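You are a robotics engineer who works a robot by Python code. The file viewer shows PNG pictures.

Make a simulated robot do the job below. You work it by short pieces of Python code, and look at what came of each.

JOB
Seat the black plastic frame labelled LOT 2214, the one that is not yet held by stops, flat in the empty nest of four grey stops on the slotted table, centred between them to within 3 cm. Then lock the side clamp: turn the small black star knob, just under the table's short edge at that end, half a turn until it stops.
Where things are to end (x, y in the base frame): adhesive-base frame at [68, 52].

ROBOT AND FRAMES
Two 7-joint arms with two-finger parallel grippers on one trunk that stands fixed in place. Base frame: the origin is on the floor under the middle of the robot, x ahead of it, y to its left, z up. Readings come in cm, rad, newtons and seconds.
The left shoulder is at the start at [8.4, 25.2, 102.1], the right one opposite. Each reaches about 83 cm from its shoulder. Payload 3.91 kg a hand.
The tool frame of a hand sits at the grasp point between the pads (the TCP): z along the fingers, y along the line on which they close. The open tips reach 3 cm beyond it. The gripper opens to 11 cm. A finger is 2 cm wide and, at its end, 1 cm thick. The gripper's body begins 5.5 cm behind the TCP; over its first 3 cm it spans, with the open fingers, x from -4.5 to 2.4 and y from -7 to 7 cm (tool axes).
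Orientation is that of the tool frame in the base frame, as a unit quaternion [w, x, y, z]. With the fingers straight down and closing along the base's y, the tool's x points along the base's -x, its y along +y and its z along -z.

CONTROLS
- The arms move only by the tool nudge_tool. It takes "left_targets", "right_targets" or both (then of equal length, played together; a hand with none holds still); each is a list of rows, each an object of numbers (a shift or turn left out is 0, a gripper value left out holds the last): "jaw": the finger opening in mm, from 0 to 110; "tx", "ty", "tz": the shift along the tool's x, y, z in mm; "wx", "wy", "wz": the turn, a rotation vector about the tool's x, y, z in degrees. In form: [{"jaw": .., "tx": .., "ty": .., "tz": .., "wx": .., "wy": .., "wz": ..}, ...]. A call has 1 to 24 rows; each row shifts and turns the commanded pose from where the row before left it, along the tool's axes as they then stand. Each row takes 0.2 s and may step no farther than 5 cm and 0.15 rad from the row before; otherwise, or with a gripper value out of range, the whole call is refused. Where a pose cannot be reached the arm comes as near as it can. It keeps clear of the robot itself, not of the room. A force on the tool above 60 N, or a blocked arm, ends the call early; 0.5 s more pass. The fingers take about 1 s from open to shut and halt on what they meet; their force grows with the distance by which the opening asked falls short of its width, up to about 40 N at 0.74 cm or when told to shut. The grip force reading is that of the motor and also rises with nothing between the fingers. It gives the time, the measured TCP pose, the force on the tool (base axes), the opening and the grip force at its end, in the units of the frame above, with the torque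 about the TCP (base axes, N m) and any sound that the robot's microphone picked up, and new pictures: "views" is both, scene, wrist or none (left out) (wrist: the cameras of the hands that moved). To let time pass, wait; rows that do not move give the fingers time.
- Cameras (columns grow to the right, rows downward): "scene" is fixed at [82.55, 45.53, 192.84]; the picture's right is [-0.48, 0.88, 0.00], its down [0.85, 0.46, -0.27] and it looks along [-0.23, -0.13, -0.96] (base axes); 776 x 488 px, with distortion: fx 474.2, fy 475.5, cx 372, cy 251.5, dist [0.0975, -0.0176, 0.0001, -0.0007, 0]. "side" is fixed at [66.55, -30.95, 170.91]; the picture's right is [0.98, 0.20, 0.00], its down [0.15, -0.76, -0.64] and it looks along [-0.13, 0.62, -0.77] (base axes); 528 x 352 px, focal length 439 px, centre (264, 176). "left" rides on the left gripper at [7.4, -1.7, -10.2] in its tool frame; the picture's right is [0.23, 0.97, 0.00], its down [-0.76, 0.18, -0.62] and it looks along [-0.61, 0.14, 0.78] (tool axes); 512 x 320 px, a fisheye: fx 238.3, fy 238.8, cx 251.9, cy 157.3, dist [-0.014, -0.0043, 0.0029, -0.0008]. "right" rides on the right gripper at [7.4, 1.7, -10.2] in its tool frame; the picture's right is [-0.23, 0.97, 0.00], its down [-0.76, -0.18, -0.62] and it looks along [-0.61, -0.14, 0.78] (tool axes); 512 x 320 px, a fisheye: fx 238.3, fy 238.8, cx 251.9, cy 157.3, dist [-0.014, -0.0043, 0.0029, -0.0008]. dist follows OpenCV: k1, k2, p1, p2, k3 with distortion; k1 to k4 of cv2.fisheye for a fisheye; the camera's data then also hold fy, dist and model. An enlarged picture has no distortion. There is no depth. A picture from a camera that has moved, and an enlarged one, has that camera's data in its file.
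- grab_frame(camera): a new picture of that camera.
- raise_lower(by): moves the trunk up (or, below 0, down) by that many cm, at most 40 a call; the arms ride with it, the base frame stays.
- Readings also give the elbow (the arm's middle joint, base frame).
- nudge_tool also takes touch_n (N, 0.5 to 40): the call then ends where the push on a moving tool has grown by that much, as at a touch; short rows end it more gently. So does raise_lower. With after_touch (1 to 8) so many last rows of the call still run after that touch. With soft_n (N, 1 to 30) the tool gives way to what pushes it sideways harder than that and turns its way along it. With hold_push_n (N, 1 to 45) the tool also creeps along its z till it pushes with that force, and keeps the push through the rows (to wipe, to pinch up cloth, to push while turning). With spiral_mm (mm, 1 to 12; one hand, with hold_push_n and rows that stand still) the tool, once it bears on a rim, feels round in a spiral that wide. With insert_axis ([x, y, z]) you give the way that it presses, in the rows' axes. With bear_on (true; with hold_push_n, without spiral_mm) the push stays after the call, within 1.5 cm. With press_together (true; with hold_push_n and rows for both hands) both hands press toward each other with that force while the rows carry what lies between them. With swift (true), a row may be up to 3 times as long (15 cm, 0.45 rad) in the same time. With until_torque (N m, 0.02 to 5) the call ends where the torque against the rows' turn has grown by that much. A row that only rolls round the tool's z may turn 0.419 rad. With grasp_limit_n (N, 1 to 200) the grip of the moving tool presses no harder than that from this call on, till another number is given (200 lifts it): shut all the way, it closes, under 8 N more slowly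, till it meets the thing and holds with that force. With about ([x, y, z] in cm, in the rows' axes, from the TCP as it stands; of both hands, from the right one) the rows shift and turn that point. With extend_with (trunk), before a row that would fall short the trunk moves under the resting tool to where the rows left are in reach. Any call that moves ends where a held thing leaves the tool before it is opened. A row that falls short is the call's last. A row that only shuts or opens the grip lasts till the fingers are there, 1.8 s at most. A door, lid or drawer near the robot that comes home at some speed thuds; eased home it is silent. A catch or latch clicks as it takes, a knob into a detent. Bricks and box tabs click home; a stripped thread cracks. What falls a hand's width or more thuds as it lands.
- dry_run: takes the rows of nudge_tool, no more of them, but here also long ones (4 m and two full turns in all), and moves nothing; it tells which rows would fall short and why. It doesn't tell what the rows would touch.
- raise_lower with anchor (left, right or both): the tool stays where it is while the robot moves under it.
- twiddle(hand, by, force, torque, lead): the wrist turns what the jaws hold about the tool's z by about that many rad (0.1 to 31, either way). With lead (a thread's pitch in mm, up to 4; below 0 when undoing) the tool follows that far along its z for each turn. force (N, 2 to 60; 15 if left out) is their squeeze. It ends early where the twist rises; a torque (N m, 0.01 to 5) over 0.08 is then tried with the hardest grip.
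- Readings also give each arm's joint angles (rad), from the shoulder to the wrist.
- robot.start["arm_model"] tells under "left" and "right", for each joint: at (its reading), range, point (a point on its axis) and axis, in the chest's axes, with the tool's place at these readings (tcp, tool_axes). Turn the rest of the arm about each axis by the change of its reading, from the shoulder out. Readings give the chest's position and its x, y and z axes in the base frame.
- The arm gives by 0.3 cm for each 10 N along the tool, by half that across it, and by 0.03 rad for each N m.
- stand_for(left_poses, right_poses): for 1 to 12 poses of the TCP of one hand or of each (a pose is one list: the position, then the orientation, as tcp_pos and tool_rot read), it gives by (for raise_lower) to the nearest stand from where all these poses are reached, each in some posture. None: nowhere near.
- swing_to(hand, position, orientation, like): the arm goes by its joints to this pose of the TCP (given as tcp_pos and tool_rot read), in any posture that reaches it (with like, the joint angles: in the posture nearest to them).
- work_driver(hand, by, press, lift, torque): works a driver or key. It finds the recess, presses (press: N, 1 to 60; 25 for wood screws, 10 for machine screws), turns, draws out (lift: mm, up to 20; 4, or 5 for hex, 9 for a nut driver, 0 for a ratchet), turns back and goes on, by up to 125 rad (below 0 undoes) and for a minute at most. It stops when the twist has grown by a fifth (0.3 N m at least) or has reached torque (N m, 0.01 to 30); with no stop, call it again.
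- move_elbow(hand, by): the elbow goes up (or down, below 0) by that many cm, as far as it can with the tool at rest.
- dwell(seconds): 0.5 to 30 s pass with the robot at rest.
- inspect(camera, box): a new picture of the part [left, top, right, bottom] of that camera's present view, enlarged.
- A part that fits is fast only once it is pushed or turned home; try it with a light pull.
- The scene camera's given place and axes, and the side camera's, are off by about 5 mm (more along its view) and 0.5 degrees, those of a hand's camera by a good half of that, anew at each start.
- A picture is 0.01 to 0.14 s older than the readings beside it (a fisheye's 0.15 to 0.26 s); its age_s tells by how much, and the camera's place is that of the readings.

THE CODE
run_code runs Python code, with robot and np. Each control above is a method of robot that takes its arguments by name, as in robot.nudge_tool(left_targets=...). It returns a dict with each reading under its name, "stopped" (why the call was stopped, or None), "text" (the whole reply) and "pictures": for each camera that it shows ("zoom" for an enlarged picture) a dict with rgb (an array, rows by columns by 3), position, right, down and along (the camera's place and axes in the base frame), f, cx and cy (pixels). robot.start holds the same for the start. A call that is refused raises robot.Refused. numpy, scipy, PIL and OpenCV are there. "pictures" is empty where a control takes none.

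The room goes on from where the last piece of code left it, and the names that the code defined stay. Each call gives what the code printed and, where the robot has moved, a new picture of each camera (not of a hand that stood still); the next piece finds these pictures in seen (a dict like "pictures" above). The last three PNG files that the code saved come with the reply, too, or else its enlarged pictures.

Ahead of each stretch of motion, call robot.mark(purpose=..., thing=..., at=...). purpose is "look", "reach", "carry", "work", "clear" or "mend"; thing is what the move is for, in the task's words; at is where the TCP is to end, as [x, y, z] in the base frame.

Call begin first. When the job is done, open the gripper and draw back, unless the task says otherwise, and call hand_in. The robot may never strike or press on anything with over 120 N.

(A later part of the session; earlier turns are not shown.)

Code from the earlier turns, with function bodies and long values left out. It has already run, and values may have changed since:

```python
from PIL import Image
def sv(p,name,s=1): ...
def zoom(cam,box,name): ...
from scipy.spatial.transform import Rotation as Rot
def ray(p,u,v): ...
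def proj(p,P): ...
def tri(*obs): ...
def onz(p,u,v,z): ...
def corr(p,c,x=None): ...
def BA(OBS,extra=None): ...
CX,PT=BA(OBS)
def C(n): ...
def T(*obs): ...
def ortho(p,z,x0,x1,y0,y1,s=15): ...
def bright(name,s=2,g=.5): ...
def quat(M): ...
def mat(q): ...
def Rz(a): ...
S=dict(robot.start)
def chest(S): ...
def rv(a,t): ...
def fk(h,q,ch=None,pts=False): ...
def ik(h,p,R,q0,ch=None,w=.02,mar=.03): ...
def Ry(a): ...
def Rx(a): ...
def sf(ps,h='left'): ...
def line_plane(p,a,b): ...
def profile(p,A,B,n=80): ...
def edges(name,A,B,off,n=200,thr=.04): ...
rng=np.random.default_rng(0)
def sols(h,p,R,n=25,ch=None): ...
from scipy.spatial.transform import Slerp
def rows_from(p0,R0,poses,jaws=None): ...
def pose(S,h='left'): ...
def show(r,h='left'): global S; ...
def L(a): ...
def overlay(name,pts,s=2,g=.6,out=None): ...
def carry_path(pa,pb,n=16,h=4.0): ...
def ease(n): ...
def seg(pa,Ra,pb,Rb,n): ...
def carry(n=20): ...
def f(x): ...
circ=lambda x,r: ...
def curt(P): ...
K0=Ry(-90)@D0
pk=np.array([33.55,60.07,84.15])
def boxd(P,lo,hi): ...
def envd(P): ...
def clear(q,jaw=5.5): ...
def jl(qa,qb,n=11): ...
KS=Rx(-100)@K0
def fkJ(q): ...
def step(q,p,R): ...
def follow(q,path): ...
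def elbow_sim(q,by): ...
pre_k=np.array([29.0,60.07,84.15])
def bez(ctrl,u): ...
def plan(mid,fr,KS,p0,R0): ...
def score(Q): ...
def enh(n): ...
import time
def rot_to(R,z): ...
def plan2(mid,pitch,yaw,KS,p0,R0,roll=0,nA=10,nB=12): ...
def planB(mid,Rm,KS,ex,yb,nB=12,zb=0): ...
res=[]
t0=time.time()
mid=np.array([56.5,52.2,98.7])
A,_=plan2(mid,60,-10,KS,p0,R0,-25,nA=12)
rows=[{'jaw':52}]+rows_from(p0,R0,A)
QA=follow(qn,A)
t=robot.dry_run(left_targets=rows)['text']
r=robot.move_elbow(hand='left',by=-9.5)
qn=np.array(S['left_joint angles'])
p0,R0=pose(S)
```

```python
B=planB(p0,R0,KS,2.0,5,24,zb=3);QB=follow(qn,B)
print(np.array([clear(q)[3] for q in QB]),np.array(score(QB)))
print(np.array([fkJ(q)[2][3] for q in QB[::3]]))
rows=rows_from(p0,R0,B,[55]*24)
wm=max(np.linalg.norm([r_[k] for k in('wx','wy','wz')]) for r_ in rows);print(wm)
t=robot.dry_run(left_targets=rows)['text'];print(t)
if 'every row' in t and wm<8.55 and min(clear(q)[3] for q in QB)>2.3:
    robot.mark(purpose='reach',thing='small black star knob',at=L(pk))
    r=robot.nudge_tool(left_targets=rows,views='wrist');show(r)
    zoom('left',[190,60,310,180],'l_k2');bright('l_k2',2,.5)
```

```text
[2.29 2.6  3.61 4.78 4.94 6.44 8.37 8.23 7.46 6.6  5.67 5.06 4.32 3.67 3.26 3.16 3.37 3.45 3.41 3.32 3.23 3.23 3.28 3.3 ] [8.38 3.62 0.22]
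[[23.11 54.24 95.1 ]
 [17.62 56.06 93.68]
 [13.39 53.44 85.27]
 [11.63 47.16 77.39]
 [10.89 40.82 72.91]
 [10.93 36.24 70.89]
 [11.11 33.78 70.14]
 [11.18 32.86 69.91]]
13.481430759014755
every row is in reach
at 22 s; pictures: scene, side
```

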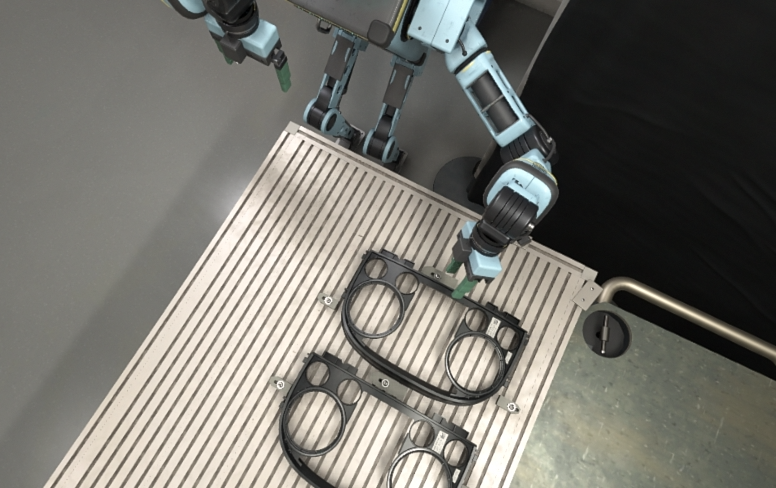

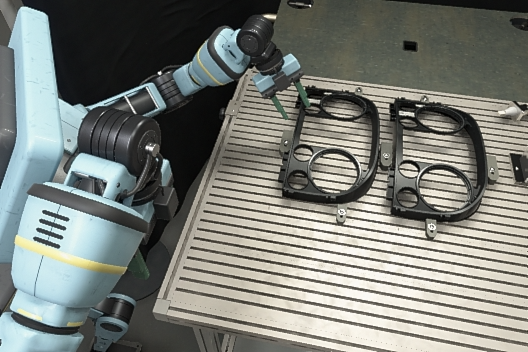

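```python
fine=[(p0,R0)]+planB(p0,R0,KS,2.0,5,600,zb=3)
c=np.r_[0,np.cumsum([np.hypot(np.linalg.norm(b[0]-a[0])/3,np.degrees(Rot.from_matrix(a[1].T@b[1]).magnitude())/8) for a,b in zip(fine[:-1],fine[1:])])]
w=np.ones(24);w[:2]=[.35,.7];w[-3:]=[.8,.55,.25]
B=[fine[min(600,int(np.searchsorted(c,v)))] for v in np.cumsum(w)/w.sum()*c[-1]]
QB=follow(qn,B);print(np.array([clear(q)[3] for q in QB]),np.array(score(QB)))
rows=rows_from(p0,R0,B,[55]*24)
wm=max(np.linalg.norm([r_[k] for k in('wx','wy','wz')]) for r_ in rows);print(wm)
t=robot.dry_run(left_targets=rows)['text'];print(t)
if 'every row' in t and wm<8.55 and min(clear(q)[3] for q in QB)>2.2:
    robot.mark(purpose='reach',thing='small black star knob',at=L(pk))
    r=robot.nudge_tool(left_targets=rows,views='wrist');show(r)
    zoom('left',[190,50,310,170],'l_k2');bright('l_k2',2,.5)
```

```text
[2.34 2.8  3.96 4.78 4.74 5.35 6.36 7.55 8.61 8.43 7.99 7.53 7.02 6.45 5.81 5.28 4.88 4.14 3.55 3.15 3.4  3.4  3.22 3.3 ] [8.42 3.67 0.2 ]
8.174476345381446
every row is in reach
stopped: None
clock: 27.0
left_tcp_pos: [28.99, 59.95, 84.13]
left_tool_rot: [-0.453, 0.543, -0.454, 0.542]
left_contact_force: [0.5, 0.3, -0.2]
left_torque: [0.03, -0.03, 0.02]
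left_finger_gap: 5.45
left_grasp_force: 0.0
left_joint angles: [0.595, 0.14, 1.517, 2.019, 1.555, -1.517, 0.764]
left_elbow: [8.12, 32.78, 69.51]
right_tcp_pos: [43.17, 0.59, 115.24]
right_tool_rot: [0.0, 0.0, 1.0, 0.0]
right_contact_force: [-0.7, 0.1, 0.4]
right_torque: [-0.02, 0.0, 0.02]
right_finger_gap: 11.02
right_grasp_force: 0.1
right_joint angles: [2.709, 0.105, -1.255, 1.333, 2.051, -2.012, 1.426]
right_elbow: [36.55, -25.83, 119.98]
left joints allow a turn about the tool's z of: [3.665, -2.269]
trunk travel left (down, up): [-28.1, 23.3]
chest position: [6.77, -0.09, 103.14]
chest axes: [[0.8231, 0.0, -0.5679], [0.0, 1.0, 0.0], [0.5679, 0.0, 0.8231]]
l_k2 {'position': array([18.58, 53.15, 86.99]), 'right': array([ 0.  , -0.4 , -0.92]), 'down': array([-0.62,  0.72, -0.31]), 'along': array([ 0.78,  0.57, -0.25]), 'f': 920.5, 'cx': 264.6, 'cy': 459.4, 'age_s': 0.175} (512, 512, 3)
at 27 s; pictures: scene, left, side, l_k2.png, l_k2_b.png
```

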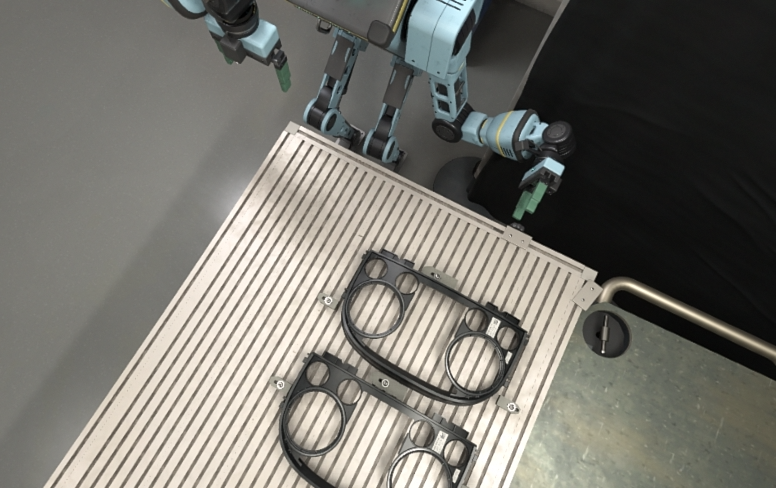

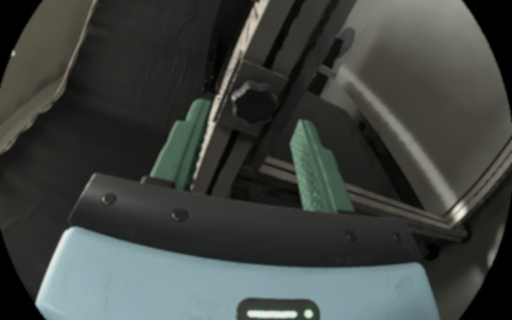

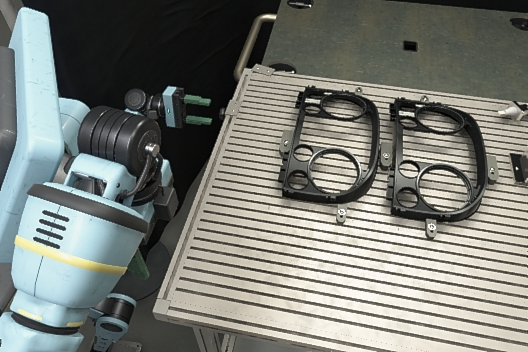

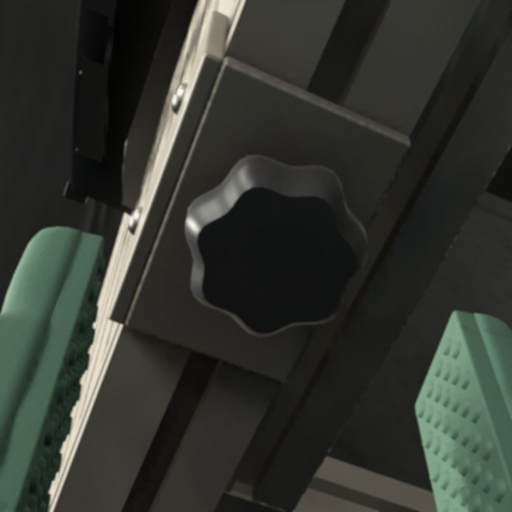

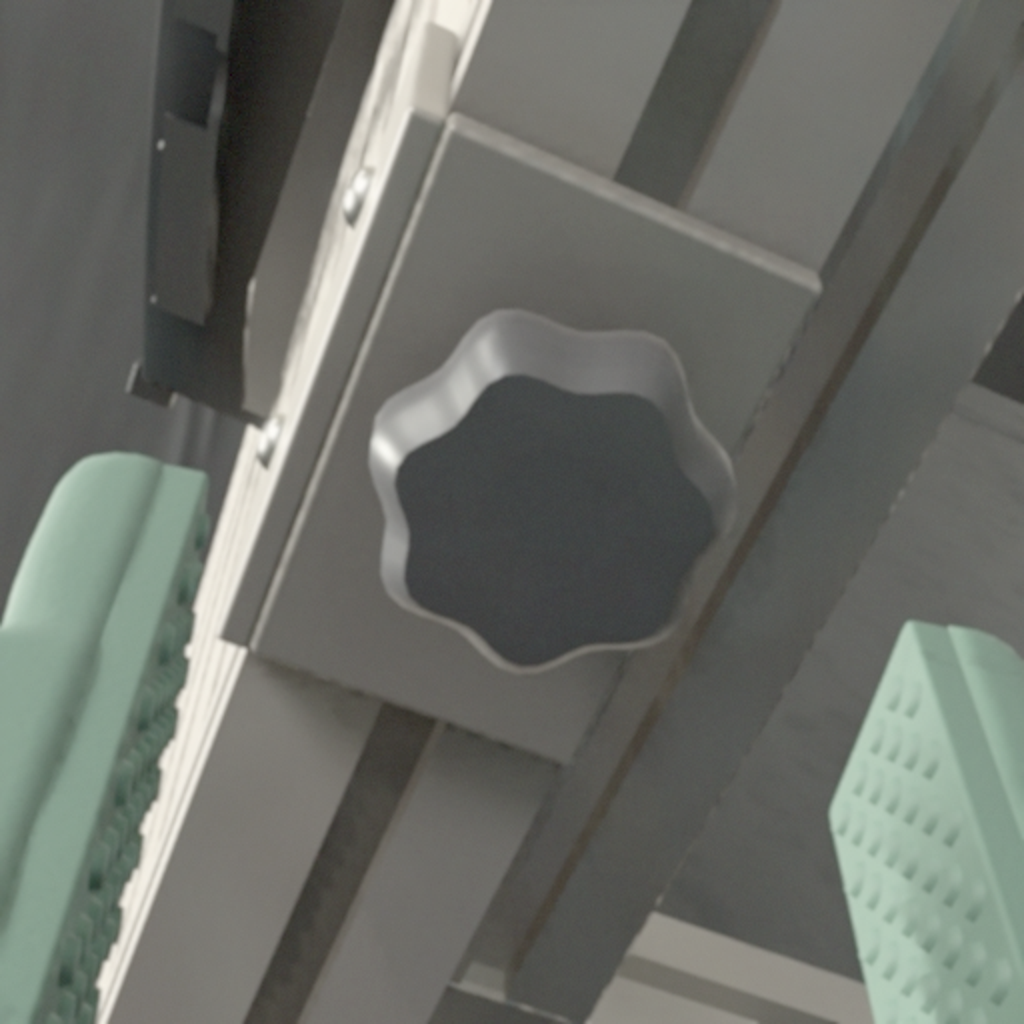

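```python
def onx(p,u,v,x):
    o,d=ray(C(p),u,v);return o+d*(x-o[0])/d[0]
lob=np.array([onx('l_k2',u/2-.25,v/2-.25,35.05) for u,v in [(520,375),(645,400),(715,522),(662,630),(522,666),(410,591),(398,472)]])
ck=lob.mean(0);print(ck,np.linalg.norm(lob-ck,axis=1),np.degrees(np.arctan2(lob[:,2]-ck[2],lob[:,1]-ck[1])))
print('screws',T(('l_k2',177,98),('l_knob',212,335)),T(('l_k2',133,220),('l_knob',275,349)),PT['k1'],PT['k2'])
print('corners',T(('l_k2',206,55),('l_knob',200,285)),T(('l_k2',111,319),('l_knob',331,316)),PT['kc1'],PT['kc2'])
print(onx('l_k2',206,55,37.05),onx('l_k2',111,319,37.05))
p0,R0=pose(S)
print('finger tips in tool',R0.T@(onx('l_k2',104,237,p0[0]+3)-p0),R0.T@(onx('l_k2',454,311,p0[0]+3)-p0),R0.T@(onx('l_k2',415,408,p0[0]+3)-p0))
zoom('side',[170,85,250,140],'d_k2');zoom('scene',[485,180,565,255],'s_k2')
tp=np.array([[x,y,3] for x in(-1,1) for y in(-2.73,2.73)])@R0.T+p0
overlay('d_k2',tp);overlay('s_k2',tp);overlay('l_k2',np.vstack([tp,ck]))
```

```text
[35.05 60.63 83.82] [1.55 1.53 1.57 1.59 1.59 1.59 1.59] [ 145.19 -169.66 -114.75  -67.21  -11.96   40.56   87.75]
screws (array([39.02, 59.52, 86.44]), array([0.19, 0.19])) (array([39.  , 62.52, 86.45]), array([0.2, 0.2])) [38.99 59.23 86.57] [39.   62.24 86.56]
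corners (array([37.11, 57.98, 86.28]), array([0.17, 0.17])) (array([37.11, 64.13, 86.24]), array([0.18, 0.18])) [37.05 57.66 86.46] [37.05 63.79 86.48]
[37.05 58.12 86.35] [37.05 64.29 86.32]
finger tips in tool [ 0.57 -2.9   2.99] [0.55 2.84 3.01] [-1.44  2.84  3.01]
d_k2 {'position': array([ 66.55, -30.95, 170.91]), 'right': array([0.98, 0.2 , 0.  ]), 'down': array([ 0.15, -0.76, -0.64]), 'along': array([-0.13,  0.62, -0.77]), 'f': 2811.1, 'cx': 609.6, 'cy': 582.4, 'age_s': 0.08} (352, 528, 3)
s_k2 {'position': array([ 82.55,  45.53, 192.84]), 'right': array([-0.48,  0.88,  0.  ]), 'down': array([ 0.85,  0.46, -0.27]), 'along': array([-0.23, -0.13, -0.96]), 'f': 3111.8, 'cx': -604.5, 'cy': 464.5, 'age_s': 0.066} (487, 776, 3)
at 27 s; pictures: d_k2.png, s_k2.png, l_k2.png
```

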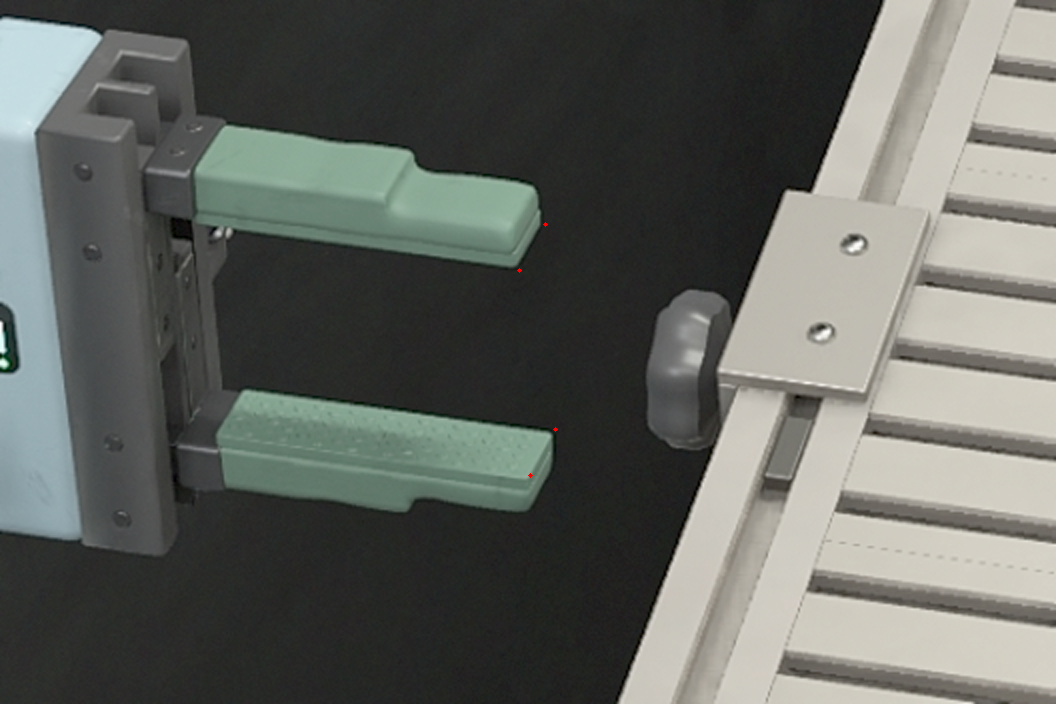

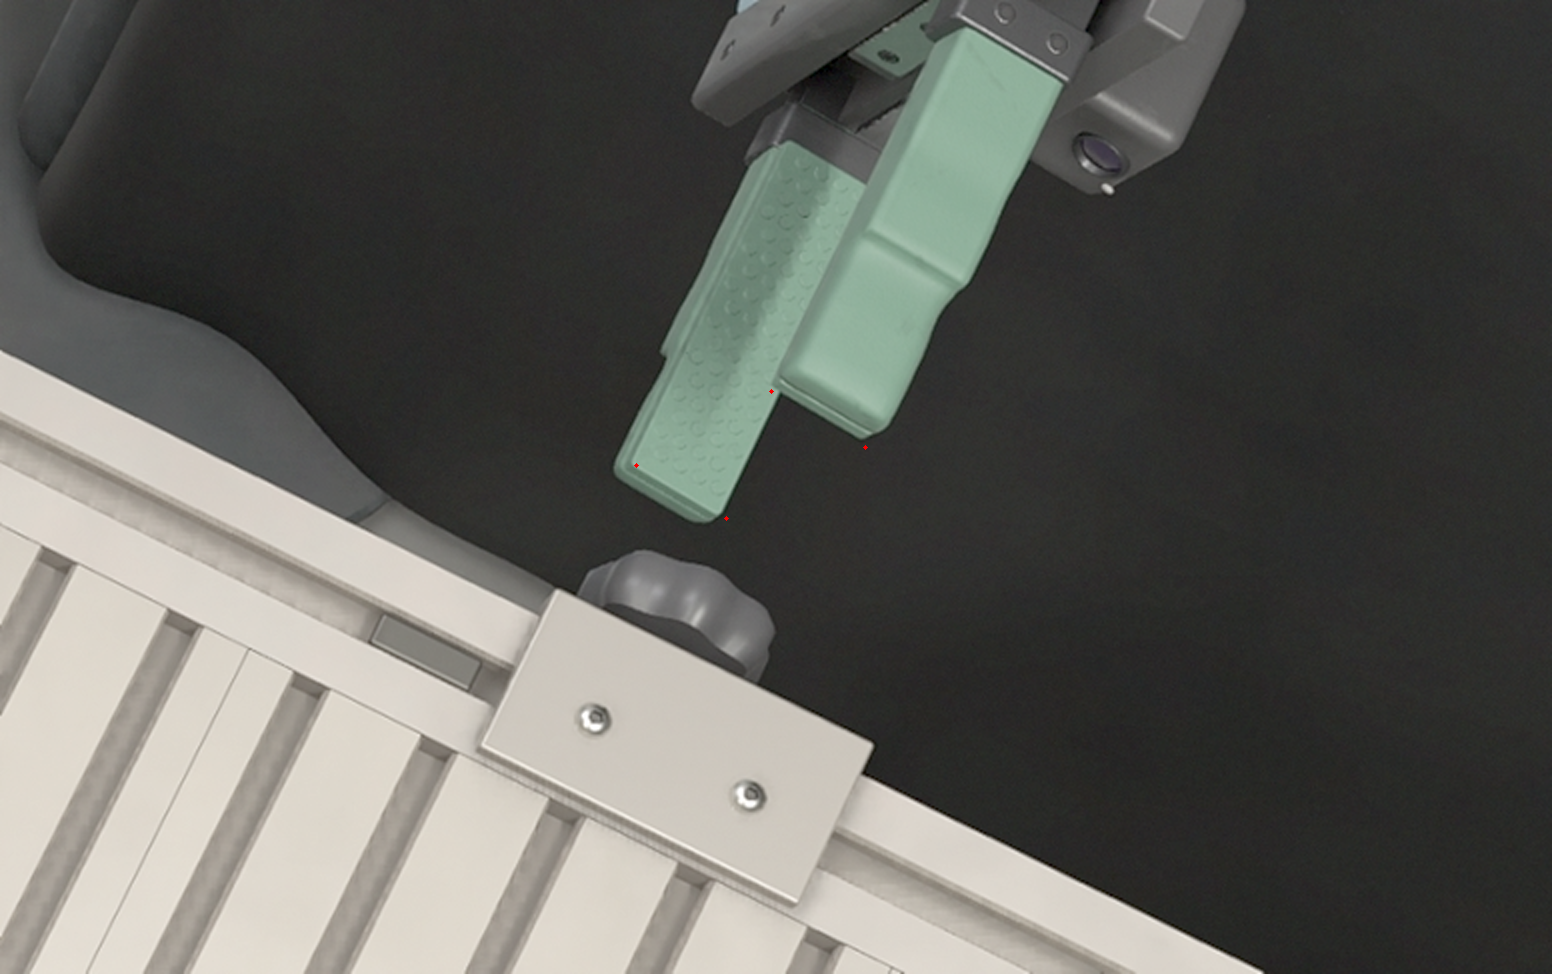

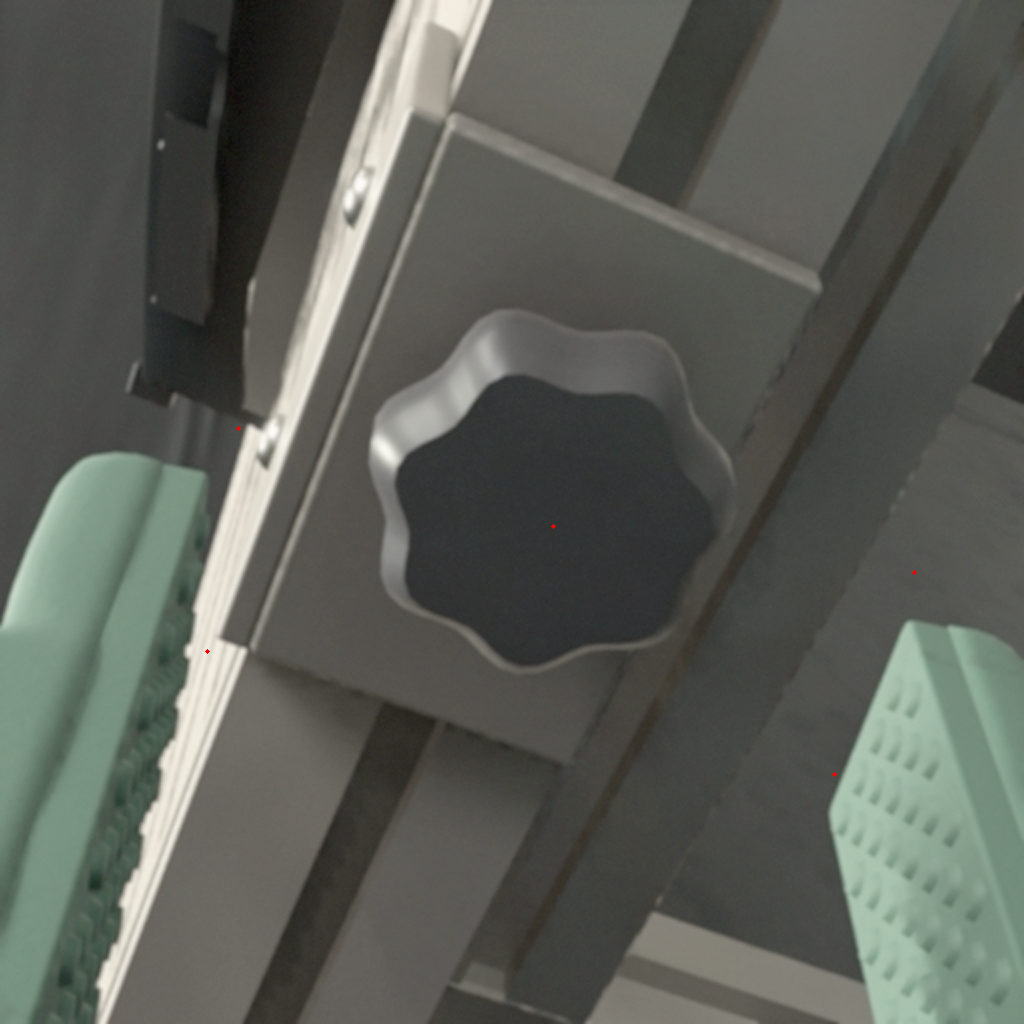

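```python
pk=np.array([33.6,60.15,83.98]);KG=Rx(-115.7)@K0
rows=rows_from(p0,R0,seg(p0,R0,pk,KG,6),[55,54,52,50,48,48])+[{'jaw':0}]
robot.mark(purpose='reach',thing='small black star knob',at=L(pk))
r=robot.nudge_tool(left_targets=rows,views='wrist');show(r)
zoom('left',[190,70,310,190],'l_k3');zoom('side',[170,85,250,140],'d_k3');zoom('scene',[485,180,565,255],'s_k3')
```

```text
stopped: None
clock: 29.3
left_tcp_pos: [33.86, 60.2, 83.99]
left_tool_rot: [-0.376, 0.597, -0.379, 0.598]
left_contact_force: [-0.7, -3.0, 0.1]
left_torque: [-0.02, 0.04, -0.07]
left_finger_gap: 3.45
left_grasp_force: 39.9
left_joint angles: [0.672, 0.152, 1.412, 1.988, 1.45, -1.468, 1.025]
left_elbow: [11.12, 33.08, 69.7]
right_tcp_pos: [43.19, 0.6, 115.23]
right_tool_rot: [0.0, 0.0, 1.0, 0.0]
right_contact_force: [-0.2, 0.1, 0.2]
right_torque: [-0.01, 0.02, -0.01]
right_finger_gap: 11.02
right_grasp_force: 0.1
right_joint angles: [2.709, 0.106, -1.255, 1.335, 2.051, -2.012, 1.426]
right_elbow: [36.55, -25.83, 119.98]
left joints allow a turn about the tool's z of: [4.014, -2.094]
trunk travel left (down, up): [-28.1, 23.3]
chest position: [6.78, -0.09, 103.15]
chest axes: [[0.8231, 0.0, -0.5679], [0.0, 1.0, -0.0001], [0.5679, 0.0, 0.8231]]
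l_k3 {'position': array([23.33, 54.46, 88.51]), 'right': array([-0.  , -0.62, -0.78]), 'down': array([-0.62,  0.61, -0.49]), 'along': array([ 0.78,  0.48, -0.39]), 'f': 945.1, 'cx': 264.3, 'cy': 375.1, 'age_s': 0.185} (512, 512, 3)
d_k3 {'position': array([ 66.55, -30.95, 170.91]), 'right': array([0.98, 0.2 , 0.  ]), 'down': array([ 0.15, -0.76, -0.64]), 'along': array([-0.13,  0.62, -0.77]), 'f': 2811.1, 'cx': 609.6, 'cy': 582.4, 'age_s': 0.091} (352, 528, 3)
s_k3 {'position': array([ 82.55,  45.53, 192.84]), 'right': array([-0.48,  0.88,  0.  ]), 'down': array([ 0.85,  0.46, -0.27]), 'along': array([-0.23, -0.13, -0.96]), 'f': 3111.8, 'cx': -604.5, 'cy': 464.5, 'age_s': 0.076} (487, 776, 3)
at 29 s; pictures: scene, left, side, l_k3.png, d_k3.png, s_k3.png
```

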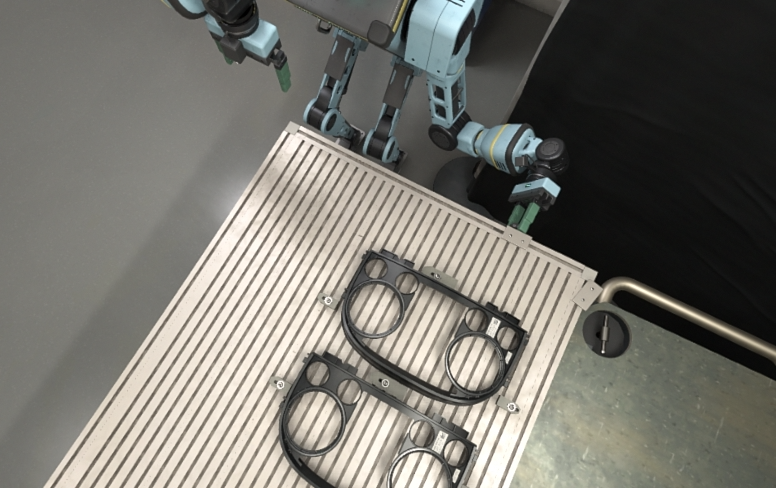

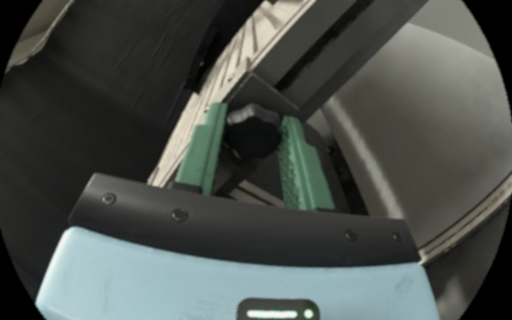

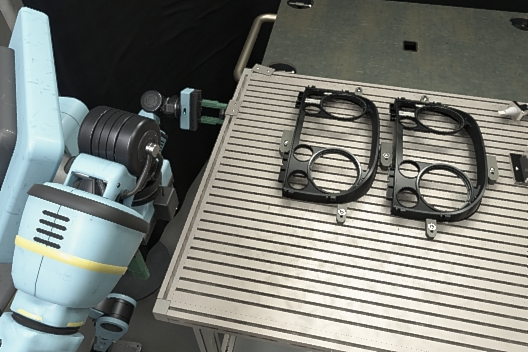

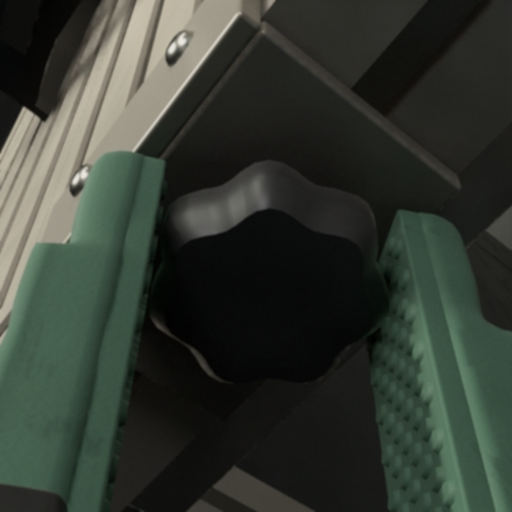

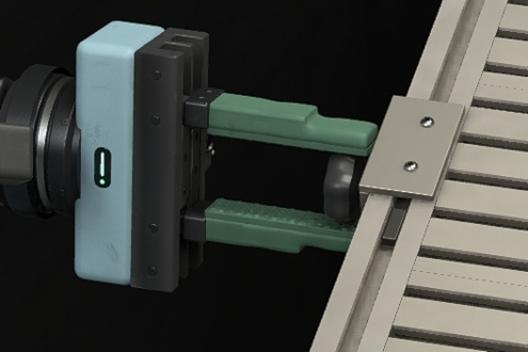

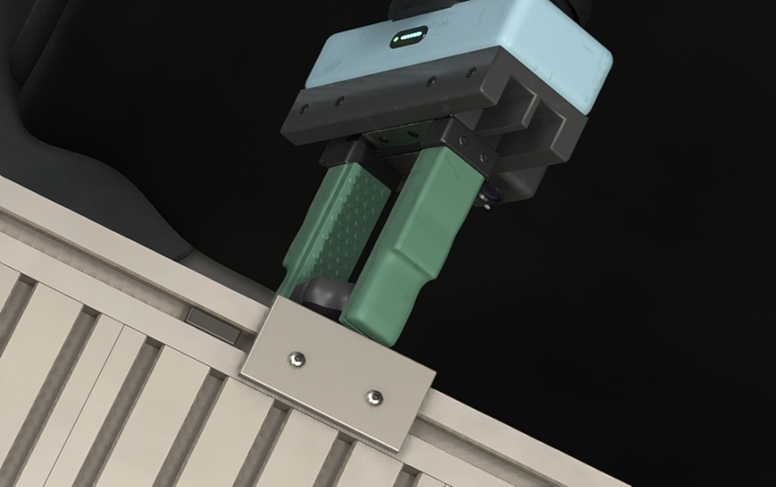

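```python
st=[2,4,6,9,12,14,14,14,14,14,14,14,12,10,8,6,5,4,3,3,3,3,3,3];print(np.cumsum(st))
p0,R0=pose(S);Rk0=R0;qn=np.array(S['left_joint angles'])
Q=follow(qn,[(p0,R0@Rz(a)) for a in np.cumsum(st)]);sc=score(Q);print(np.array(sc),Q[-1],fkJ(Q[-1])[2][3])
rows=[{'wz':float(a)} for a in st]
t=robot.dry_run(left_targets=rows)['text'];print(t)
def turned(): 
    M=Rk0.T@pose(S)[1];return (np.degrees(np.arctan2(M[1,0],M[0,0]))+90)%360-90
if 'every row' in t and sc[1]>2:
    robot.mark(purpose='work',thing='small black star knob',at=L(p0))
    r=robot.nudge_tool(left_targets=rows,until_torque=0.5,views='wrist');show(r);print('turned',turned())
    zoom('left',[190,70,310,190],'l_k4');zoom('side',[170,85,250,140],'d_k4');zoom('scene',[485,180,565,255],'s_k4')
```

```text
[  2   6  12  21  33  47  61  75  89 103 117 131 143 153 161 167 172 176 179 182 185 188 191 194]
[13.15  8.29  0.53] [ 0.56  0.18  1.35  1.99  1.52 -1.35 -2.35] [ 7.78 33.83 69.76]
every row is in reach
stopped: stopped in row 2 (left hand): the torque grew by the amount asked; the commanded pose is now the measured one
clock: 30.1
left_tcp_pos: [33.86, 60.2, 83.98]
left_tool_rot: [-0.377, 0.597, -0.379, 0.598]
left_contact_force: [0.5, 0.1, -0.8]
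left_torque: [-0.04, -0.05, -0.02]
left_finger_gap: 3.45
left_grasp_force: 39.9
left_joint angles: [0.668, 0.15, 1.408, 1.986, 1.456, -1.461, 1.019]
left_elbow: [11.1, 33.14, 69.59]
right_tcp_pos: [43.18, 0.6, 115.23]
right_tool_rot: [0.0, 0.0, 1.0, 0.0]
right_contact_force: [0.0, -1.0, -0.5]
right_torque: [-0.01, -0.02, -0.02]
right_finger_gap: 11.02
right_grasp_force: 0.0
right_joint angles: [2.709, 0.105, -1.255, 1.335, 2.051, -2.012, 1.426]
right_elbow: [36.55, -25.83, 119.98]
left joints allow a turn about the tool's z of: [4.014, -2.094]
trunk travel left (down, up): [-28.1, 23.3]
chest position: [6.77, -0.08, 103.16]
chest axes: [[0.8232, 0.0, -0.5678], [0.0, 1.0, -0.0001], [0.5678, 0.0, 0.8232]]
stopped in row 2 (left hand): the torque grew by the amount asked; the commanded pose is now the measured one
turned 0.06854049937194873
l_k4 {'position': array([23.41, 54.61, 88.51]), 'right': array([-0.  , -0.62, -0.78]), 'down': array([-0.62,  0.61, -0.49]), 'along': array([ 0.79,  0.48, -0.39]), 'f': 945.1, 'cx': 264.3, 'cy': 375.1, 'age_s': 0.156} (512, 512, 3)
d_k4 {'position': array([ 66.55, -30.95, 170.91]), 'right': array([0.98, 0.2 , 0.  ]), 'down': array([ 0.15, -0.76, -0.64]), 'along': array([-0.13,  0.62, -0.77]), 'f': 2811.1, 'cx': 609.6, 'cy': 582.4, 'age_s': 0.062} (352, 528, 3)
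s_k4 {'position': array([ 82.55,  45.53, 192.84]), 'right': array([-0.48,  0.88,  0.  ]), 'down': array([ 0.85,  0.46, -0.27]), 'along': array([-0.23, -0.13, -0.96]), 'f': 3111.8, 'cx': -604.5, 'cy': 464.5, 'age_s': 0.047} (487, 776, 3)
at 30 s; pictures: scene, side, l_k4.png, d_k4.png, s_k4.png
```

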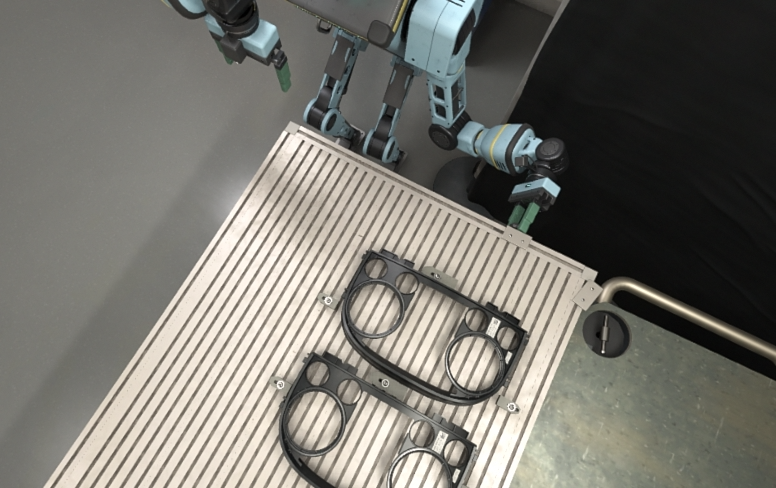

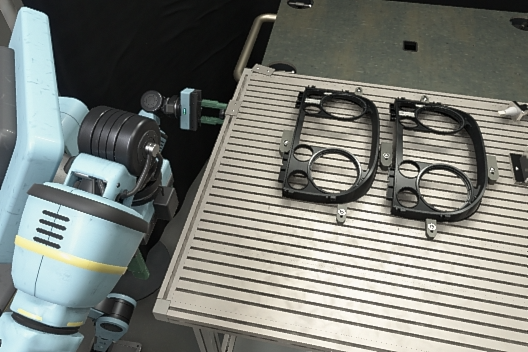

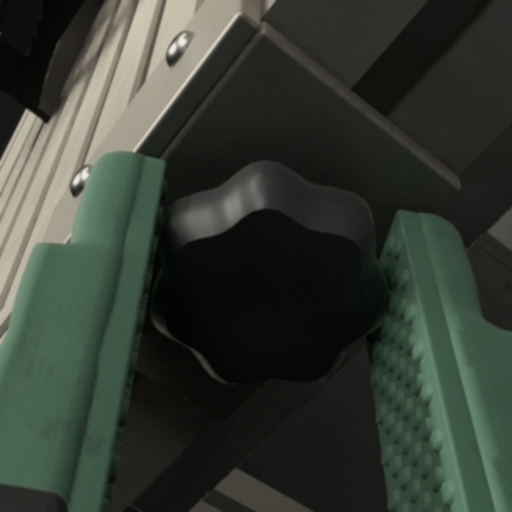

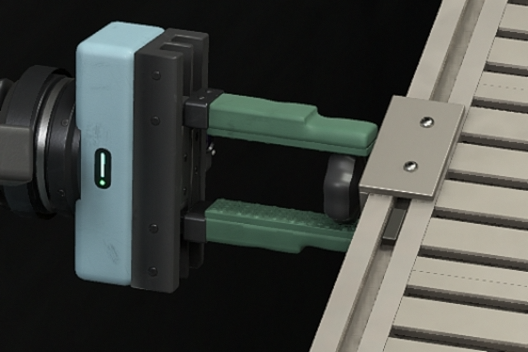

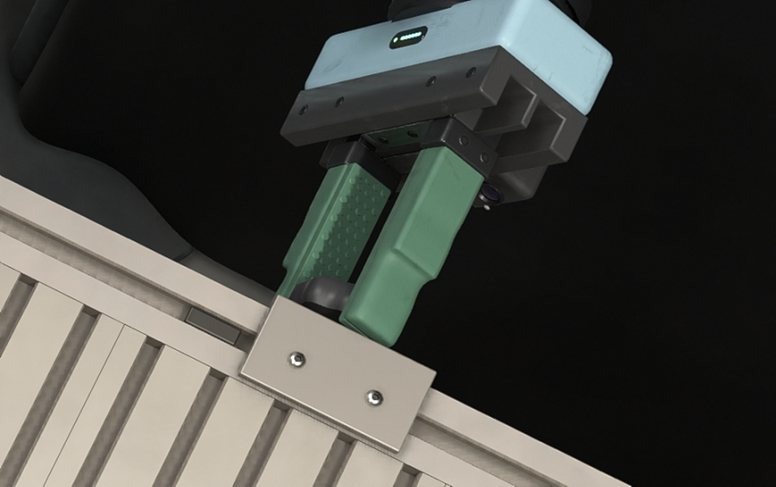

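```python
st=[2,4,7,10,13,14,14,13,11,8,4];print(sum(st))
rows=[{'wz':-float(a)} for a in st]
t=robot.dry_run(left_targets=rows)['text'];print(t)
if 'every row' in t:
    robot.mark(purpose='work',thing='small black star knob',at=L(p0))
    r=robot.nudge_tool(left_targets=rows,until_torque=0.45,views='wrist');show(r);print('turned',turned())
    zoom('left',[190,70,310,190],'l_k5');zoom('side',[170,85,250,140],'d_k5');zoom('scene',[485,180,565,255],'s_k5')
```

```text
100
every row is in reach
stopped: None
clock: 32.7
left_tcp_pos: [33.86, 60.25, 84.0]
left_tool_rot: [0.216, 0.673, 0.213, 0.674]
left_contact_force: [1.6, 2.8, 0.4]
left_torque: [0.05, -0.14, 0.28]
left_finger_gap: 3.45
left_grasp_force: 39.7
left_joint angles: [0.761, 0.138, 1.463, 1.99, 1.396, -1.555, 2.752]
left_elbow: [13.73, 32.69, 69.93]
right_tcp_pos: [43.19, 0.63, 115.22]
right_tool_rot: [0.0, 0.0, 1.0, 0.0]
right_contact_force: [0.1, 0.3, 0.5]
right_torque: [0.01, 0.0, -0.01]
right_finger_gap: 11.02
right_grasp_force: 0.0
right_joint angles: [2.709, 0.105, -1.255, 1.333, 2.051, -2.014, 1.426]
right_elbow: [36.55, -25.83, 119.98]
left joints allow a turn about the tool's z of: [5.76, -0.349]
trunk travel left (down, up): [-28.1, 23.3]
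chest position: [6.78, -0.06, 103.12]
chest axes: [[0.8229, -0.0002, -0.5682], [0.0, 1.0, -0.0003], [0.5682, 0.0003, 0.8229]]
turned 260.0991117733828
l_k5 {'position': array([23.37, 65.94, 88.8 ]), 'right': array([-0.  , -0.66,  0.75]), 'down': array([-0.62, -0.59, -0.52]), 'along': array([ 0.78, -0.47, -0.41]), 'f': 945.1, 'cx': 264.3, 'cy': 375.1, 'age_s': 0.176} (512, 512, 3)
d_k5 {'position': array([ 66.55, -30.95, 170.91]), 'right': array([0.98, 0.2 , 0.  ]), 'down': array([ 0.15, -0.76, -0.64]), 'along': array([-0.13,  0.62, -0.77]), 'f': 2811.1, 'cx': 609.6, 'cy': 582.4, 'age_s': 0.081} (352, 528, 3)
s_k5 {'position': array([ 82.55,  45.53, 192.84]), 'right': array([-0.48,  0.88,  0.  ]), 'down': array([ 0.85,  0.46, -0.27]), 'along': array([-0.23, -0.13, -0.96]), 'f': 3111.8, 'cx': -604.5, 'cy': 464.5, 'age_s': 0.067} (487, 776, 3)
at 33 s; pictures: scene, left, side, l_k5.png, d_k5.png, s_k5.png
```

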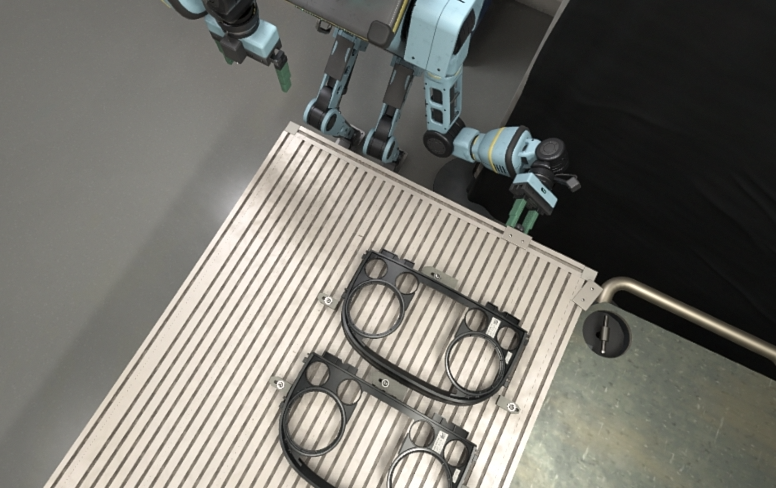

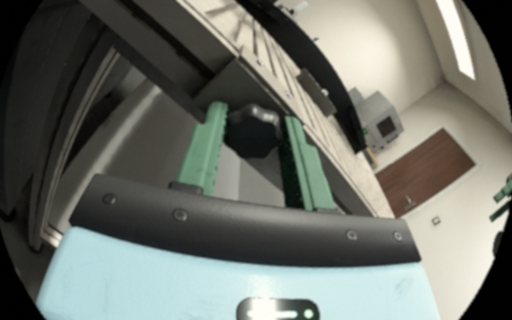

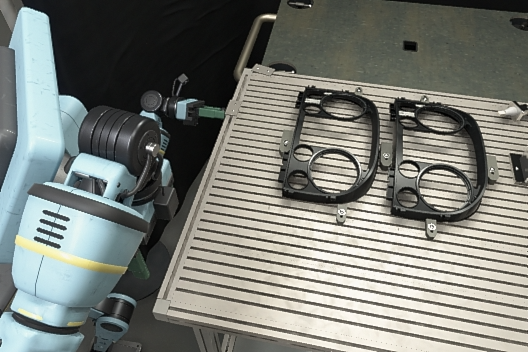

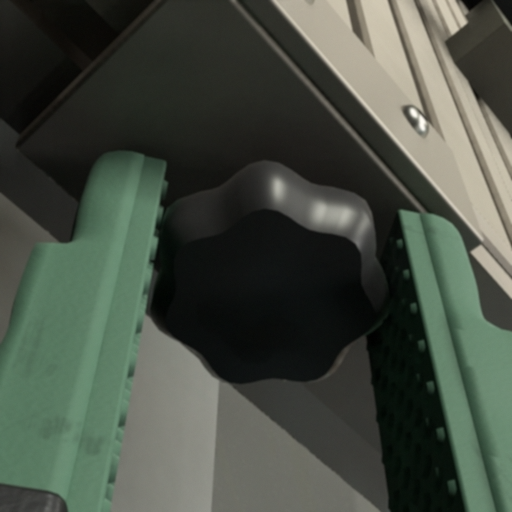

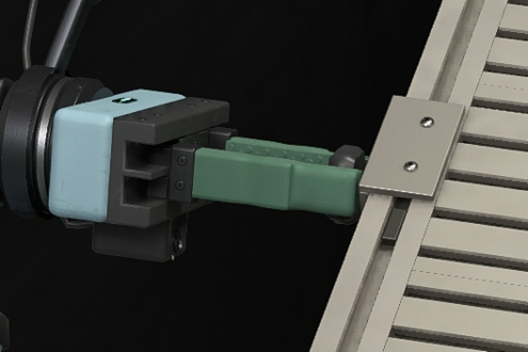

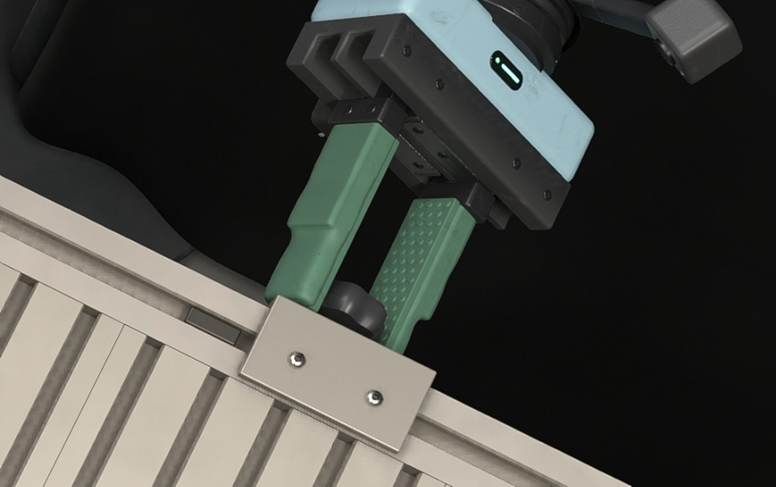

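```python
robot.mark(purpose='work',thing='small black star knob',at=L(p0))
back=[7,15,21,22,19,13,5.9]
r=robot.nudge_tool(left_targets=[{'jaw':47}]+[{'wz':float(a)} for a in back]+[{}]+[{'jaw':0}])
S=r;print(r['stopped'],r['left_finger_gap'],r['left_contact_force'],r['left_torque'],turned())
zoom('left',[190,70,310,190],'l_k6')
if r['stopped'] is None and 3.2<r['left_finger_gap']<3.7:
    st=[4,8,12,13,12,9,6,4,3,2.5,2.5,2.5,2.5,2.5,2.5,2.5,2.5,2.5,2.5,2.5,2.5];print(np.cumsum(st))
    r=robot.nudge_tool(left_targets=[{'wz':-float(a)} for a in st],until_torque=0.4,views='wrist');show(r);print('turned',turned())
    zoom('left',[190,70,310,190],'l_k7');zoom('scene',[485,180,565,255],'s_k7')
```

```text
None 3.45 [-0.2, -0.8, 0.1] [0.0, 0.03, 0.04] 3.0126111615110034
l_k6 {'position': array([23.36, 54.24, 88.3 ]), 'right': array([-0.01, -0.58, -0.81]), 'down': array([-0.62,  0.64, -0.45]), 'along': array([ 0.78,  0.5 , -0.36]), 'f': 945.1, 'cx': 264.3, 'cy': 375.1, 'age_s': 0.168} (512, 512, 3)
[  4.   12.   24.   37.   49.   58.   64.   68.   71.   73.5  76.   78.5  81.   83.5  86.   88.5  91.   93.5  96.   98.5 101. ]
stopped: stopped in row 14 (left hand): the torque grew by the amount asked; the commanded pose is now the measured one
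clock: 38.9
left_tcp_pos: [33.82, 60.23, 84.0]
left_tool_rot: [0.065, 0.703, 0.065, 0.705]
left_contact_force: [-0.4, -0.5, -0.2]
left_torque: [0.01, 0.0, 0.1]
left_finger_gap: 3.45
left_grasp_force: 39.6
left_joint angles: [0.731, 0.141, 1.447, 1.988, 1.417, -1.525, 2.323]
left_elbow: [12.98, 32.9, 69.67]
right_tcp_pos: [43.18, 0.59, 115.23]
right_tool_rot: [0.0, 0.0, 1.0, 0.0]
right_contact_force: [-0.6, 0.0, -0.2]
right_torque: [0.04, -0.01, -0.01]
right_finger_gap: 11.02
right_grasp_force: 0.0
right_joint angles: [2.709, 0.105, -1.255, 1.333, 2.051, -2.014, 1.426]
right_elbow: [36.55, -25.83, 119.98]
left joints allow a turn about the tool's z of: [5.236, -0.698]
trunk travel left (down, up): [-28.1, 23.4]
chest position: [6.77, -0.09, 103.12]
chest axes: [[0.823, 0.0, -0.5681], [0.0, 1.0, 0.0], [0.5681, 0.0, 0.823]]
stopped in row 14 (left hand): the torque grew by the amount asked; the commanded pose is now the measured one
turned -75.1187485455097
l_k7 {'position': array([23.34, 63.3 , 90.64]), 'right': array([-0.  , -0.92,  0.4 ]), 'down': array([-0.62, -0.31, -0.72]), 'along': array([ 0.78, -0.25, -0.57]), 'f': 945.1, 'cx': 264.3, 'cy': 375.1, 'age_s': 0.152} (512, 512, 3)
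s_k7 {'position': array([ 82.55,  45.53, 192.84]), 'right': array([-0.48,  0.88,  0.  ]), 'down': array([ 0.85,  0.46, -0.27]), 'along': array([-0.23, -0.13, -0.96]), 'f': 3111.8, 'cx': -604.5, 'cy': 464.5, 'age_s': 0.077} (487, 776, 3)
at 39 s; pictures: scene, left, side, l_k6.png, l_k7.png, s_k7.png
```

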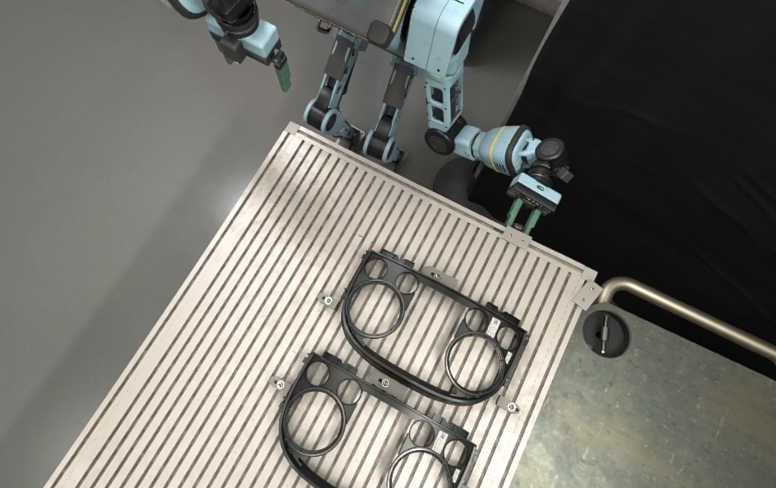

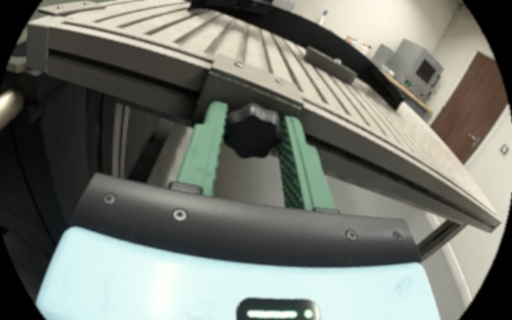

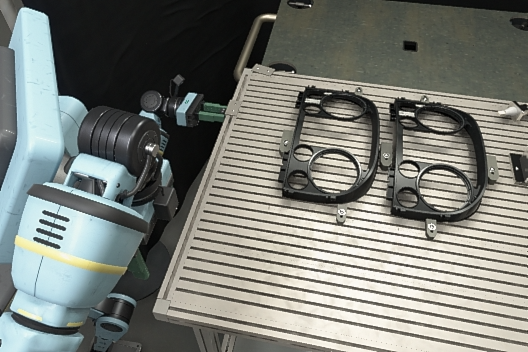

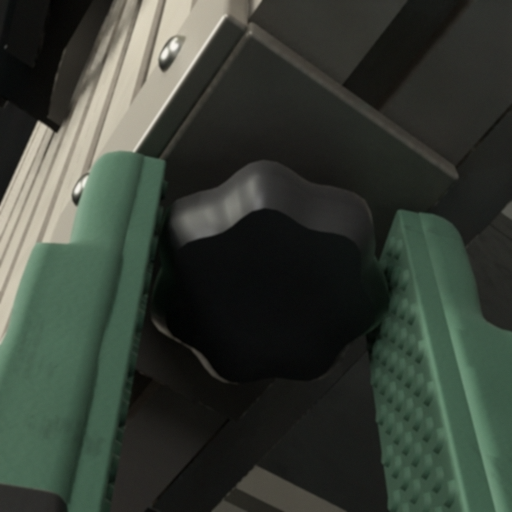

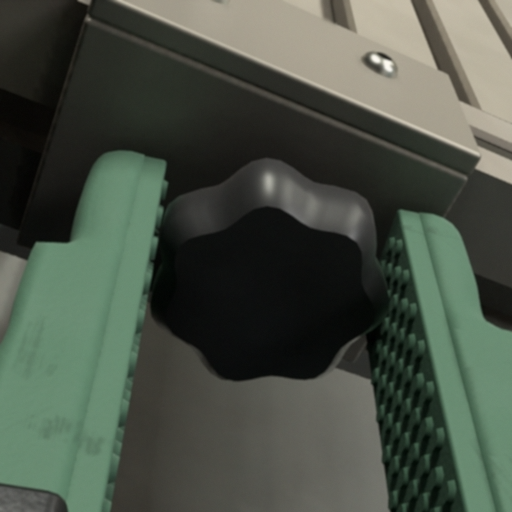

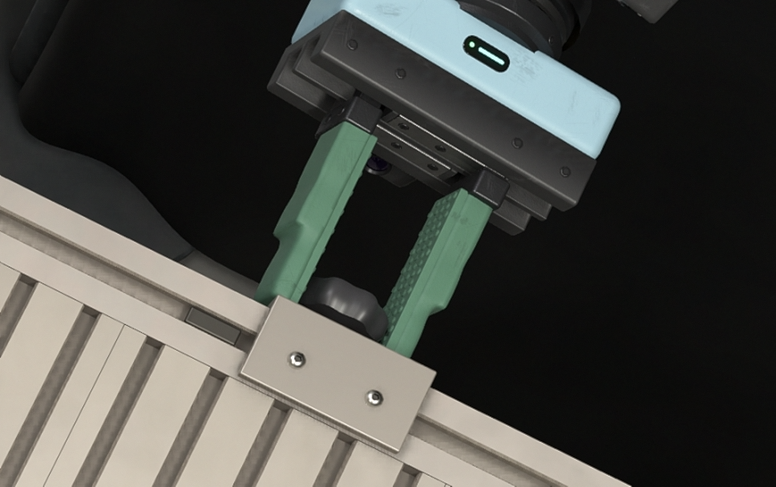

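```python
p0,R0=pose(S);qn=np.array(S['left_joint angles'])
endp=np.array([28.5,57.5,93.])
path=[(bez([p0,p0+[-5,0,0],[28,60,85],endp],u),R0) for u in ease(10)]
Q=follow(qn,path);sc=score(Q);print(np.array(sc),fkJ(Q[-1])[2][3])
rows=[{'jaw':60}]+rows_from(p0,R0,path,[65,70,75,80,80,80,80,80,80,80])
t=robot.dry_run(left_targets=rows)['text'];print(t)
if 'every row' in t and sc[1]>2.5:
    robot.mark(purpose='clear',thing='small black star knob',at=L(endp))
    r=robot.nudge_tool(left_targets=rows,views='wrist');show(r)
    zoom('scene',[480,200,560,270],'s_kend');zoom('side',[255,70,425,230],'d_end');zoom('scene',[315,230,545,420],'s_end')
    Image.fromarray(ortho(C('s_end'),88,52,86,26,78,22)).save('s_end.png')
```

```text
[13.6   3.64  0.28] [10.51 36.26 70.56]
every row is in reach
stopped: None
clock: 41.7
left_tcp_pos: [28.48, 57.45, 93.0]
left_tool_rot: [0.066, 0.703, 0.066, 0.705]
left_contact_force: [0.2, 0.1, 0.0]
left_torque: [-0.03, 0.02, 0.02]
left_finger_gap: 7.98
left_grasp_force: 0.1
left_joint angles: [0.668, 0.244, 1.555, 2.231, 1.524, -1.607, 2.66]
left_elbow: [10.19, 36.32, 70.62]
right_tcp_pos: [43.18, 0.59, 115.23]
right_tool_rot: [0.0, 0.0, 1.0, 0.0]
right_contact_force: [0.2, -0.3, -0.4]
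right_torque: [-0.04, 0.0, -0.01]
right_finger_gap: 11.02
right_grasp_force: 0.1
right_joint angles: [2.709, 0.105, -1.255, 1.335, 2.051, -2.014, 1.426]
right_elbow: [36.55, -25.83, 119.98]
left joints allow a turn about the tool's z of: [5.585, -0.349]
trunk travel left (down, up): [-28.1, 23.4]
chest position: [6.77, -0.09, 103.15]
chest axes: [[0.8231, 0.0, -0.5679], [0.0, 1.0, 0.0], [0.5679, 0.0, 0.8231]]
s_kend {'position': array([ 82.55,  45.53, 192.84]), 'right': array([-0.48,  0.88,  0.  ]), 'down': array([ 0.85,  0.46, -0.27]), 'along': array([-0.23, -0.13, -0.96]), 'f': 3329.9, 'cx': -640.5, 'cy': 358.6, 'age_s': 0.052} (487, 776, 3)
d_end {'position': array([ 66.55, -30.95, 170.91]), 'right': array([0.98, 0.2 , 0.  ]), 'down': array([ 0.15, -0.76, -0.64]), 'along': array([-0.13,  0.62, -0.77]), 'f': 966.3, 'cx': 96.8, 'cy': 233.2, 'age_s': 0.066} (352, 528, 3)
s_end {'position': array([ 82.55,  45.53, 192.84]), 'right': array([-0.48,  0.88,  0.  ]), 'down': array([ 0.85,  0.46, -0.27]), 'along': array([-0.23, -0.13, -0.96]), 'f': 1233.9, 'cx': 239.4, 'cy': 55.6, 'age_s': 0.052} (487, 776, 3)
at 42 s; pictures: scene, left, side, s_kend.png, d_end.png, s_end.png
```

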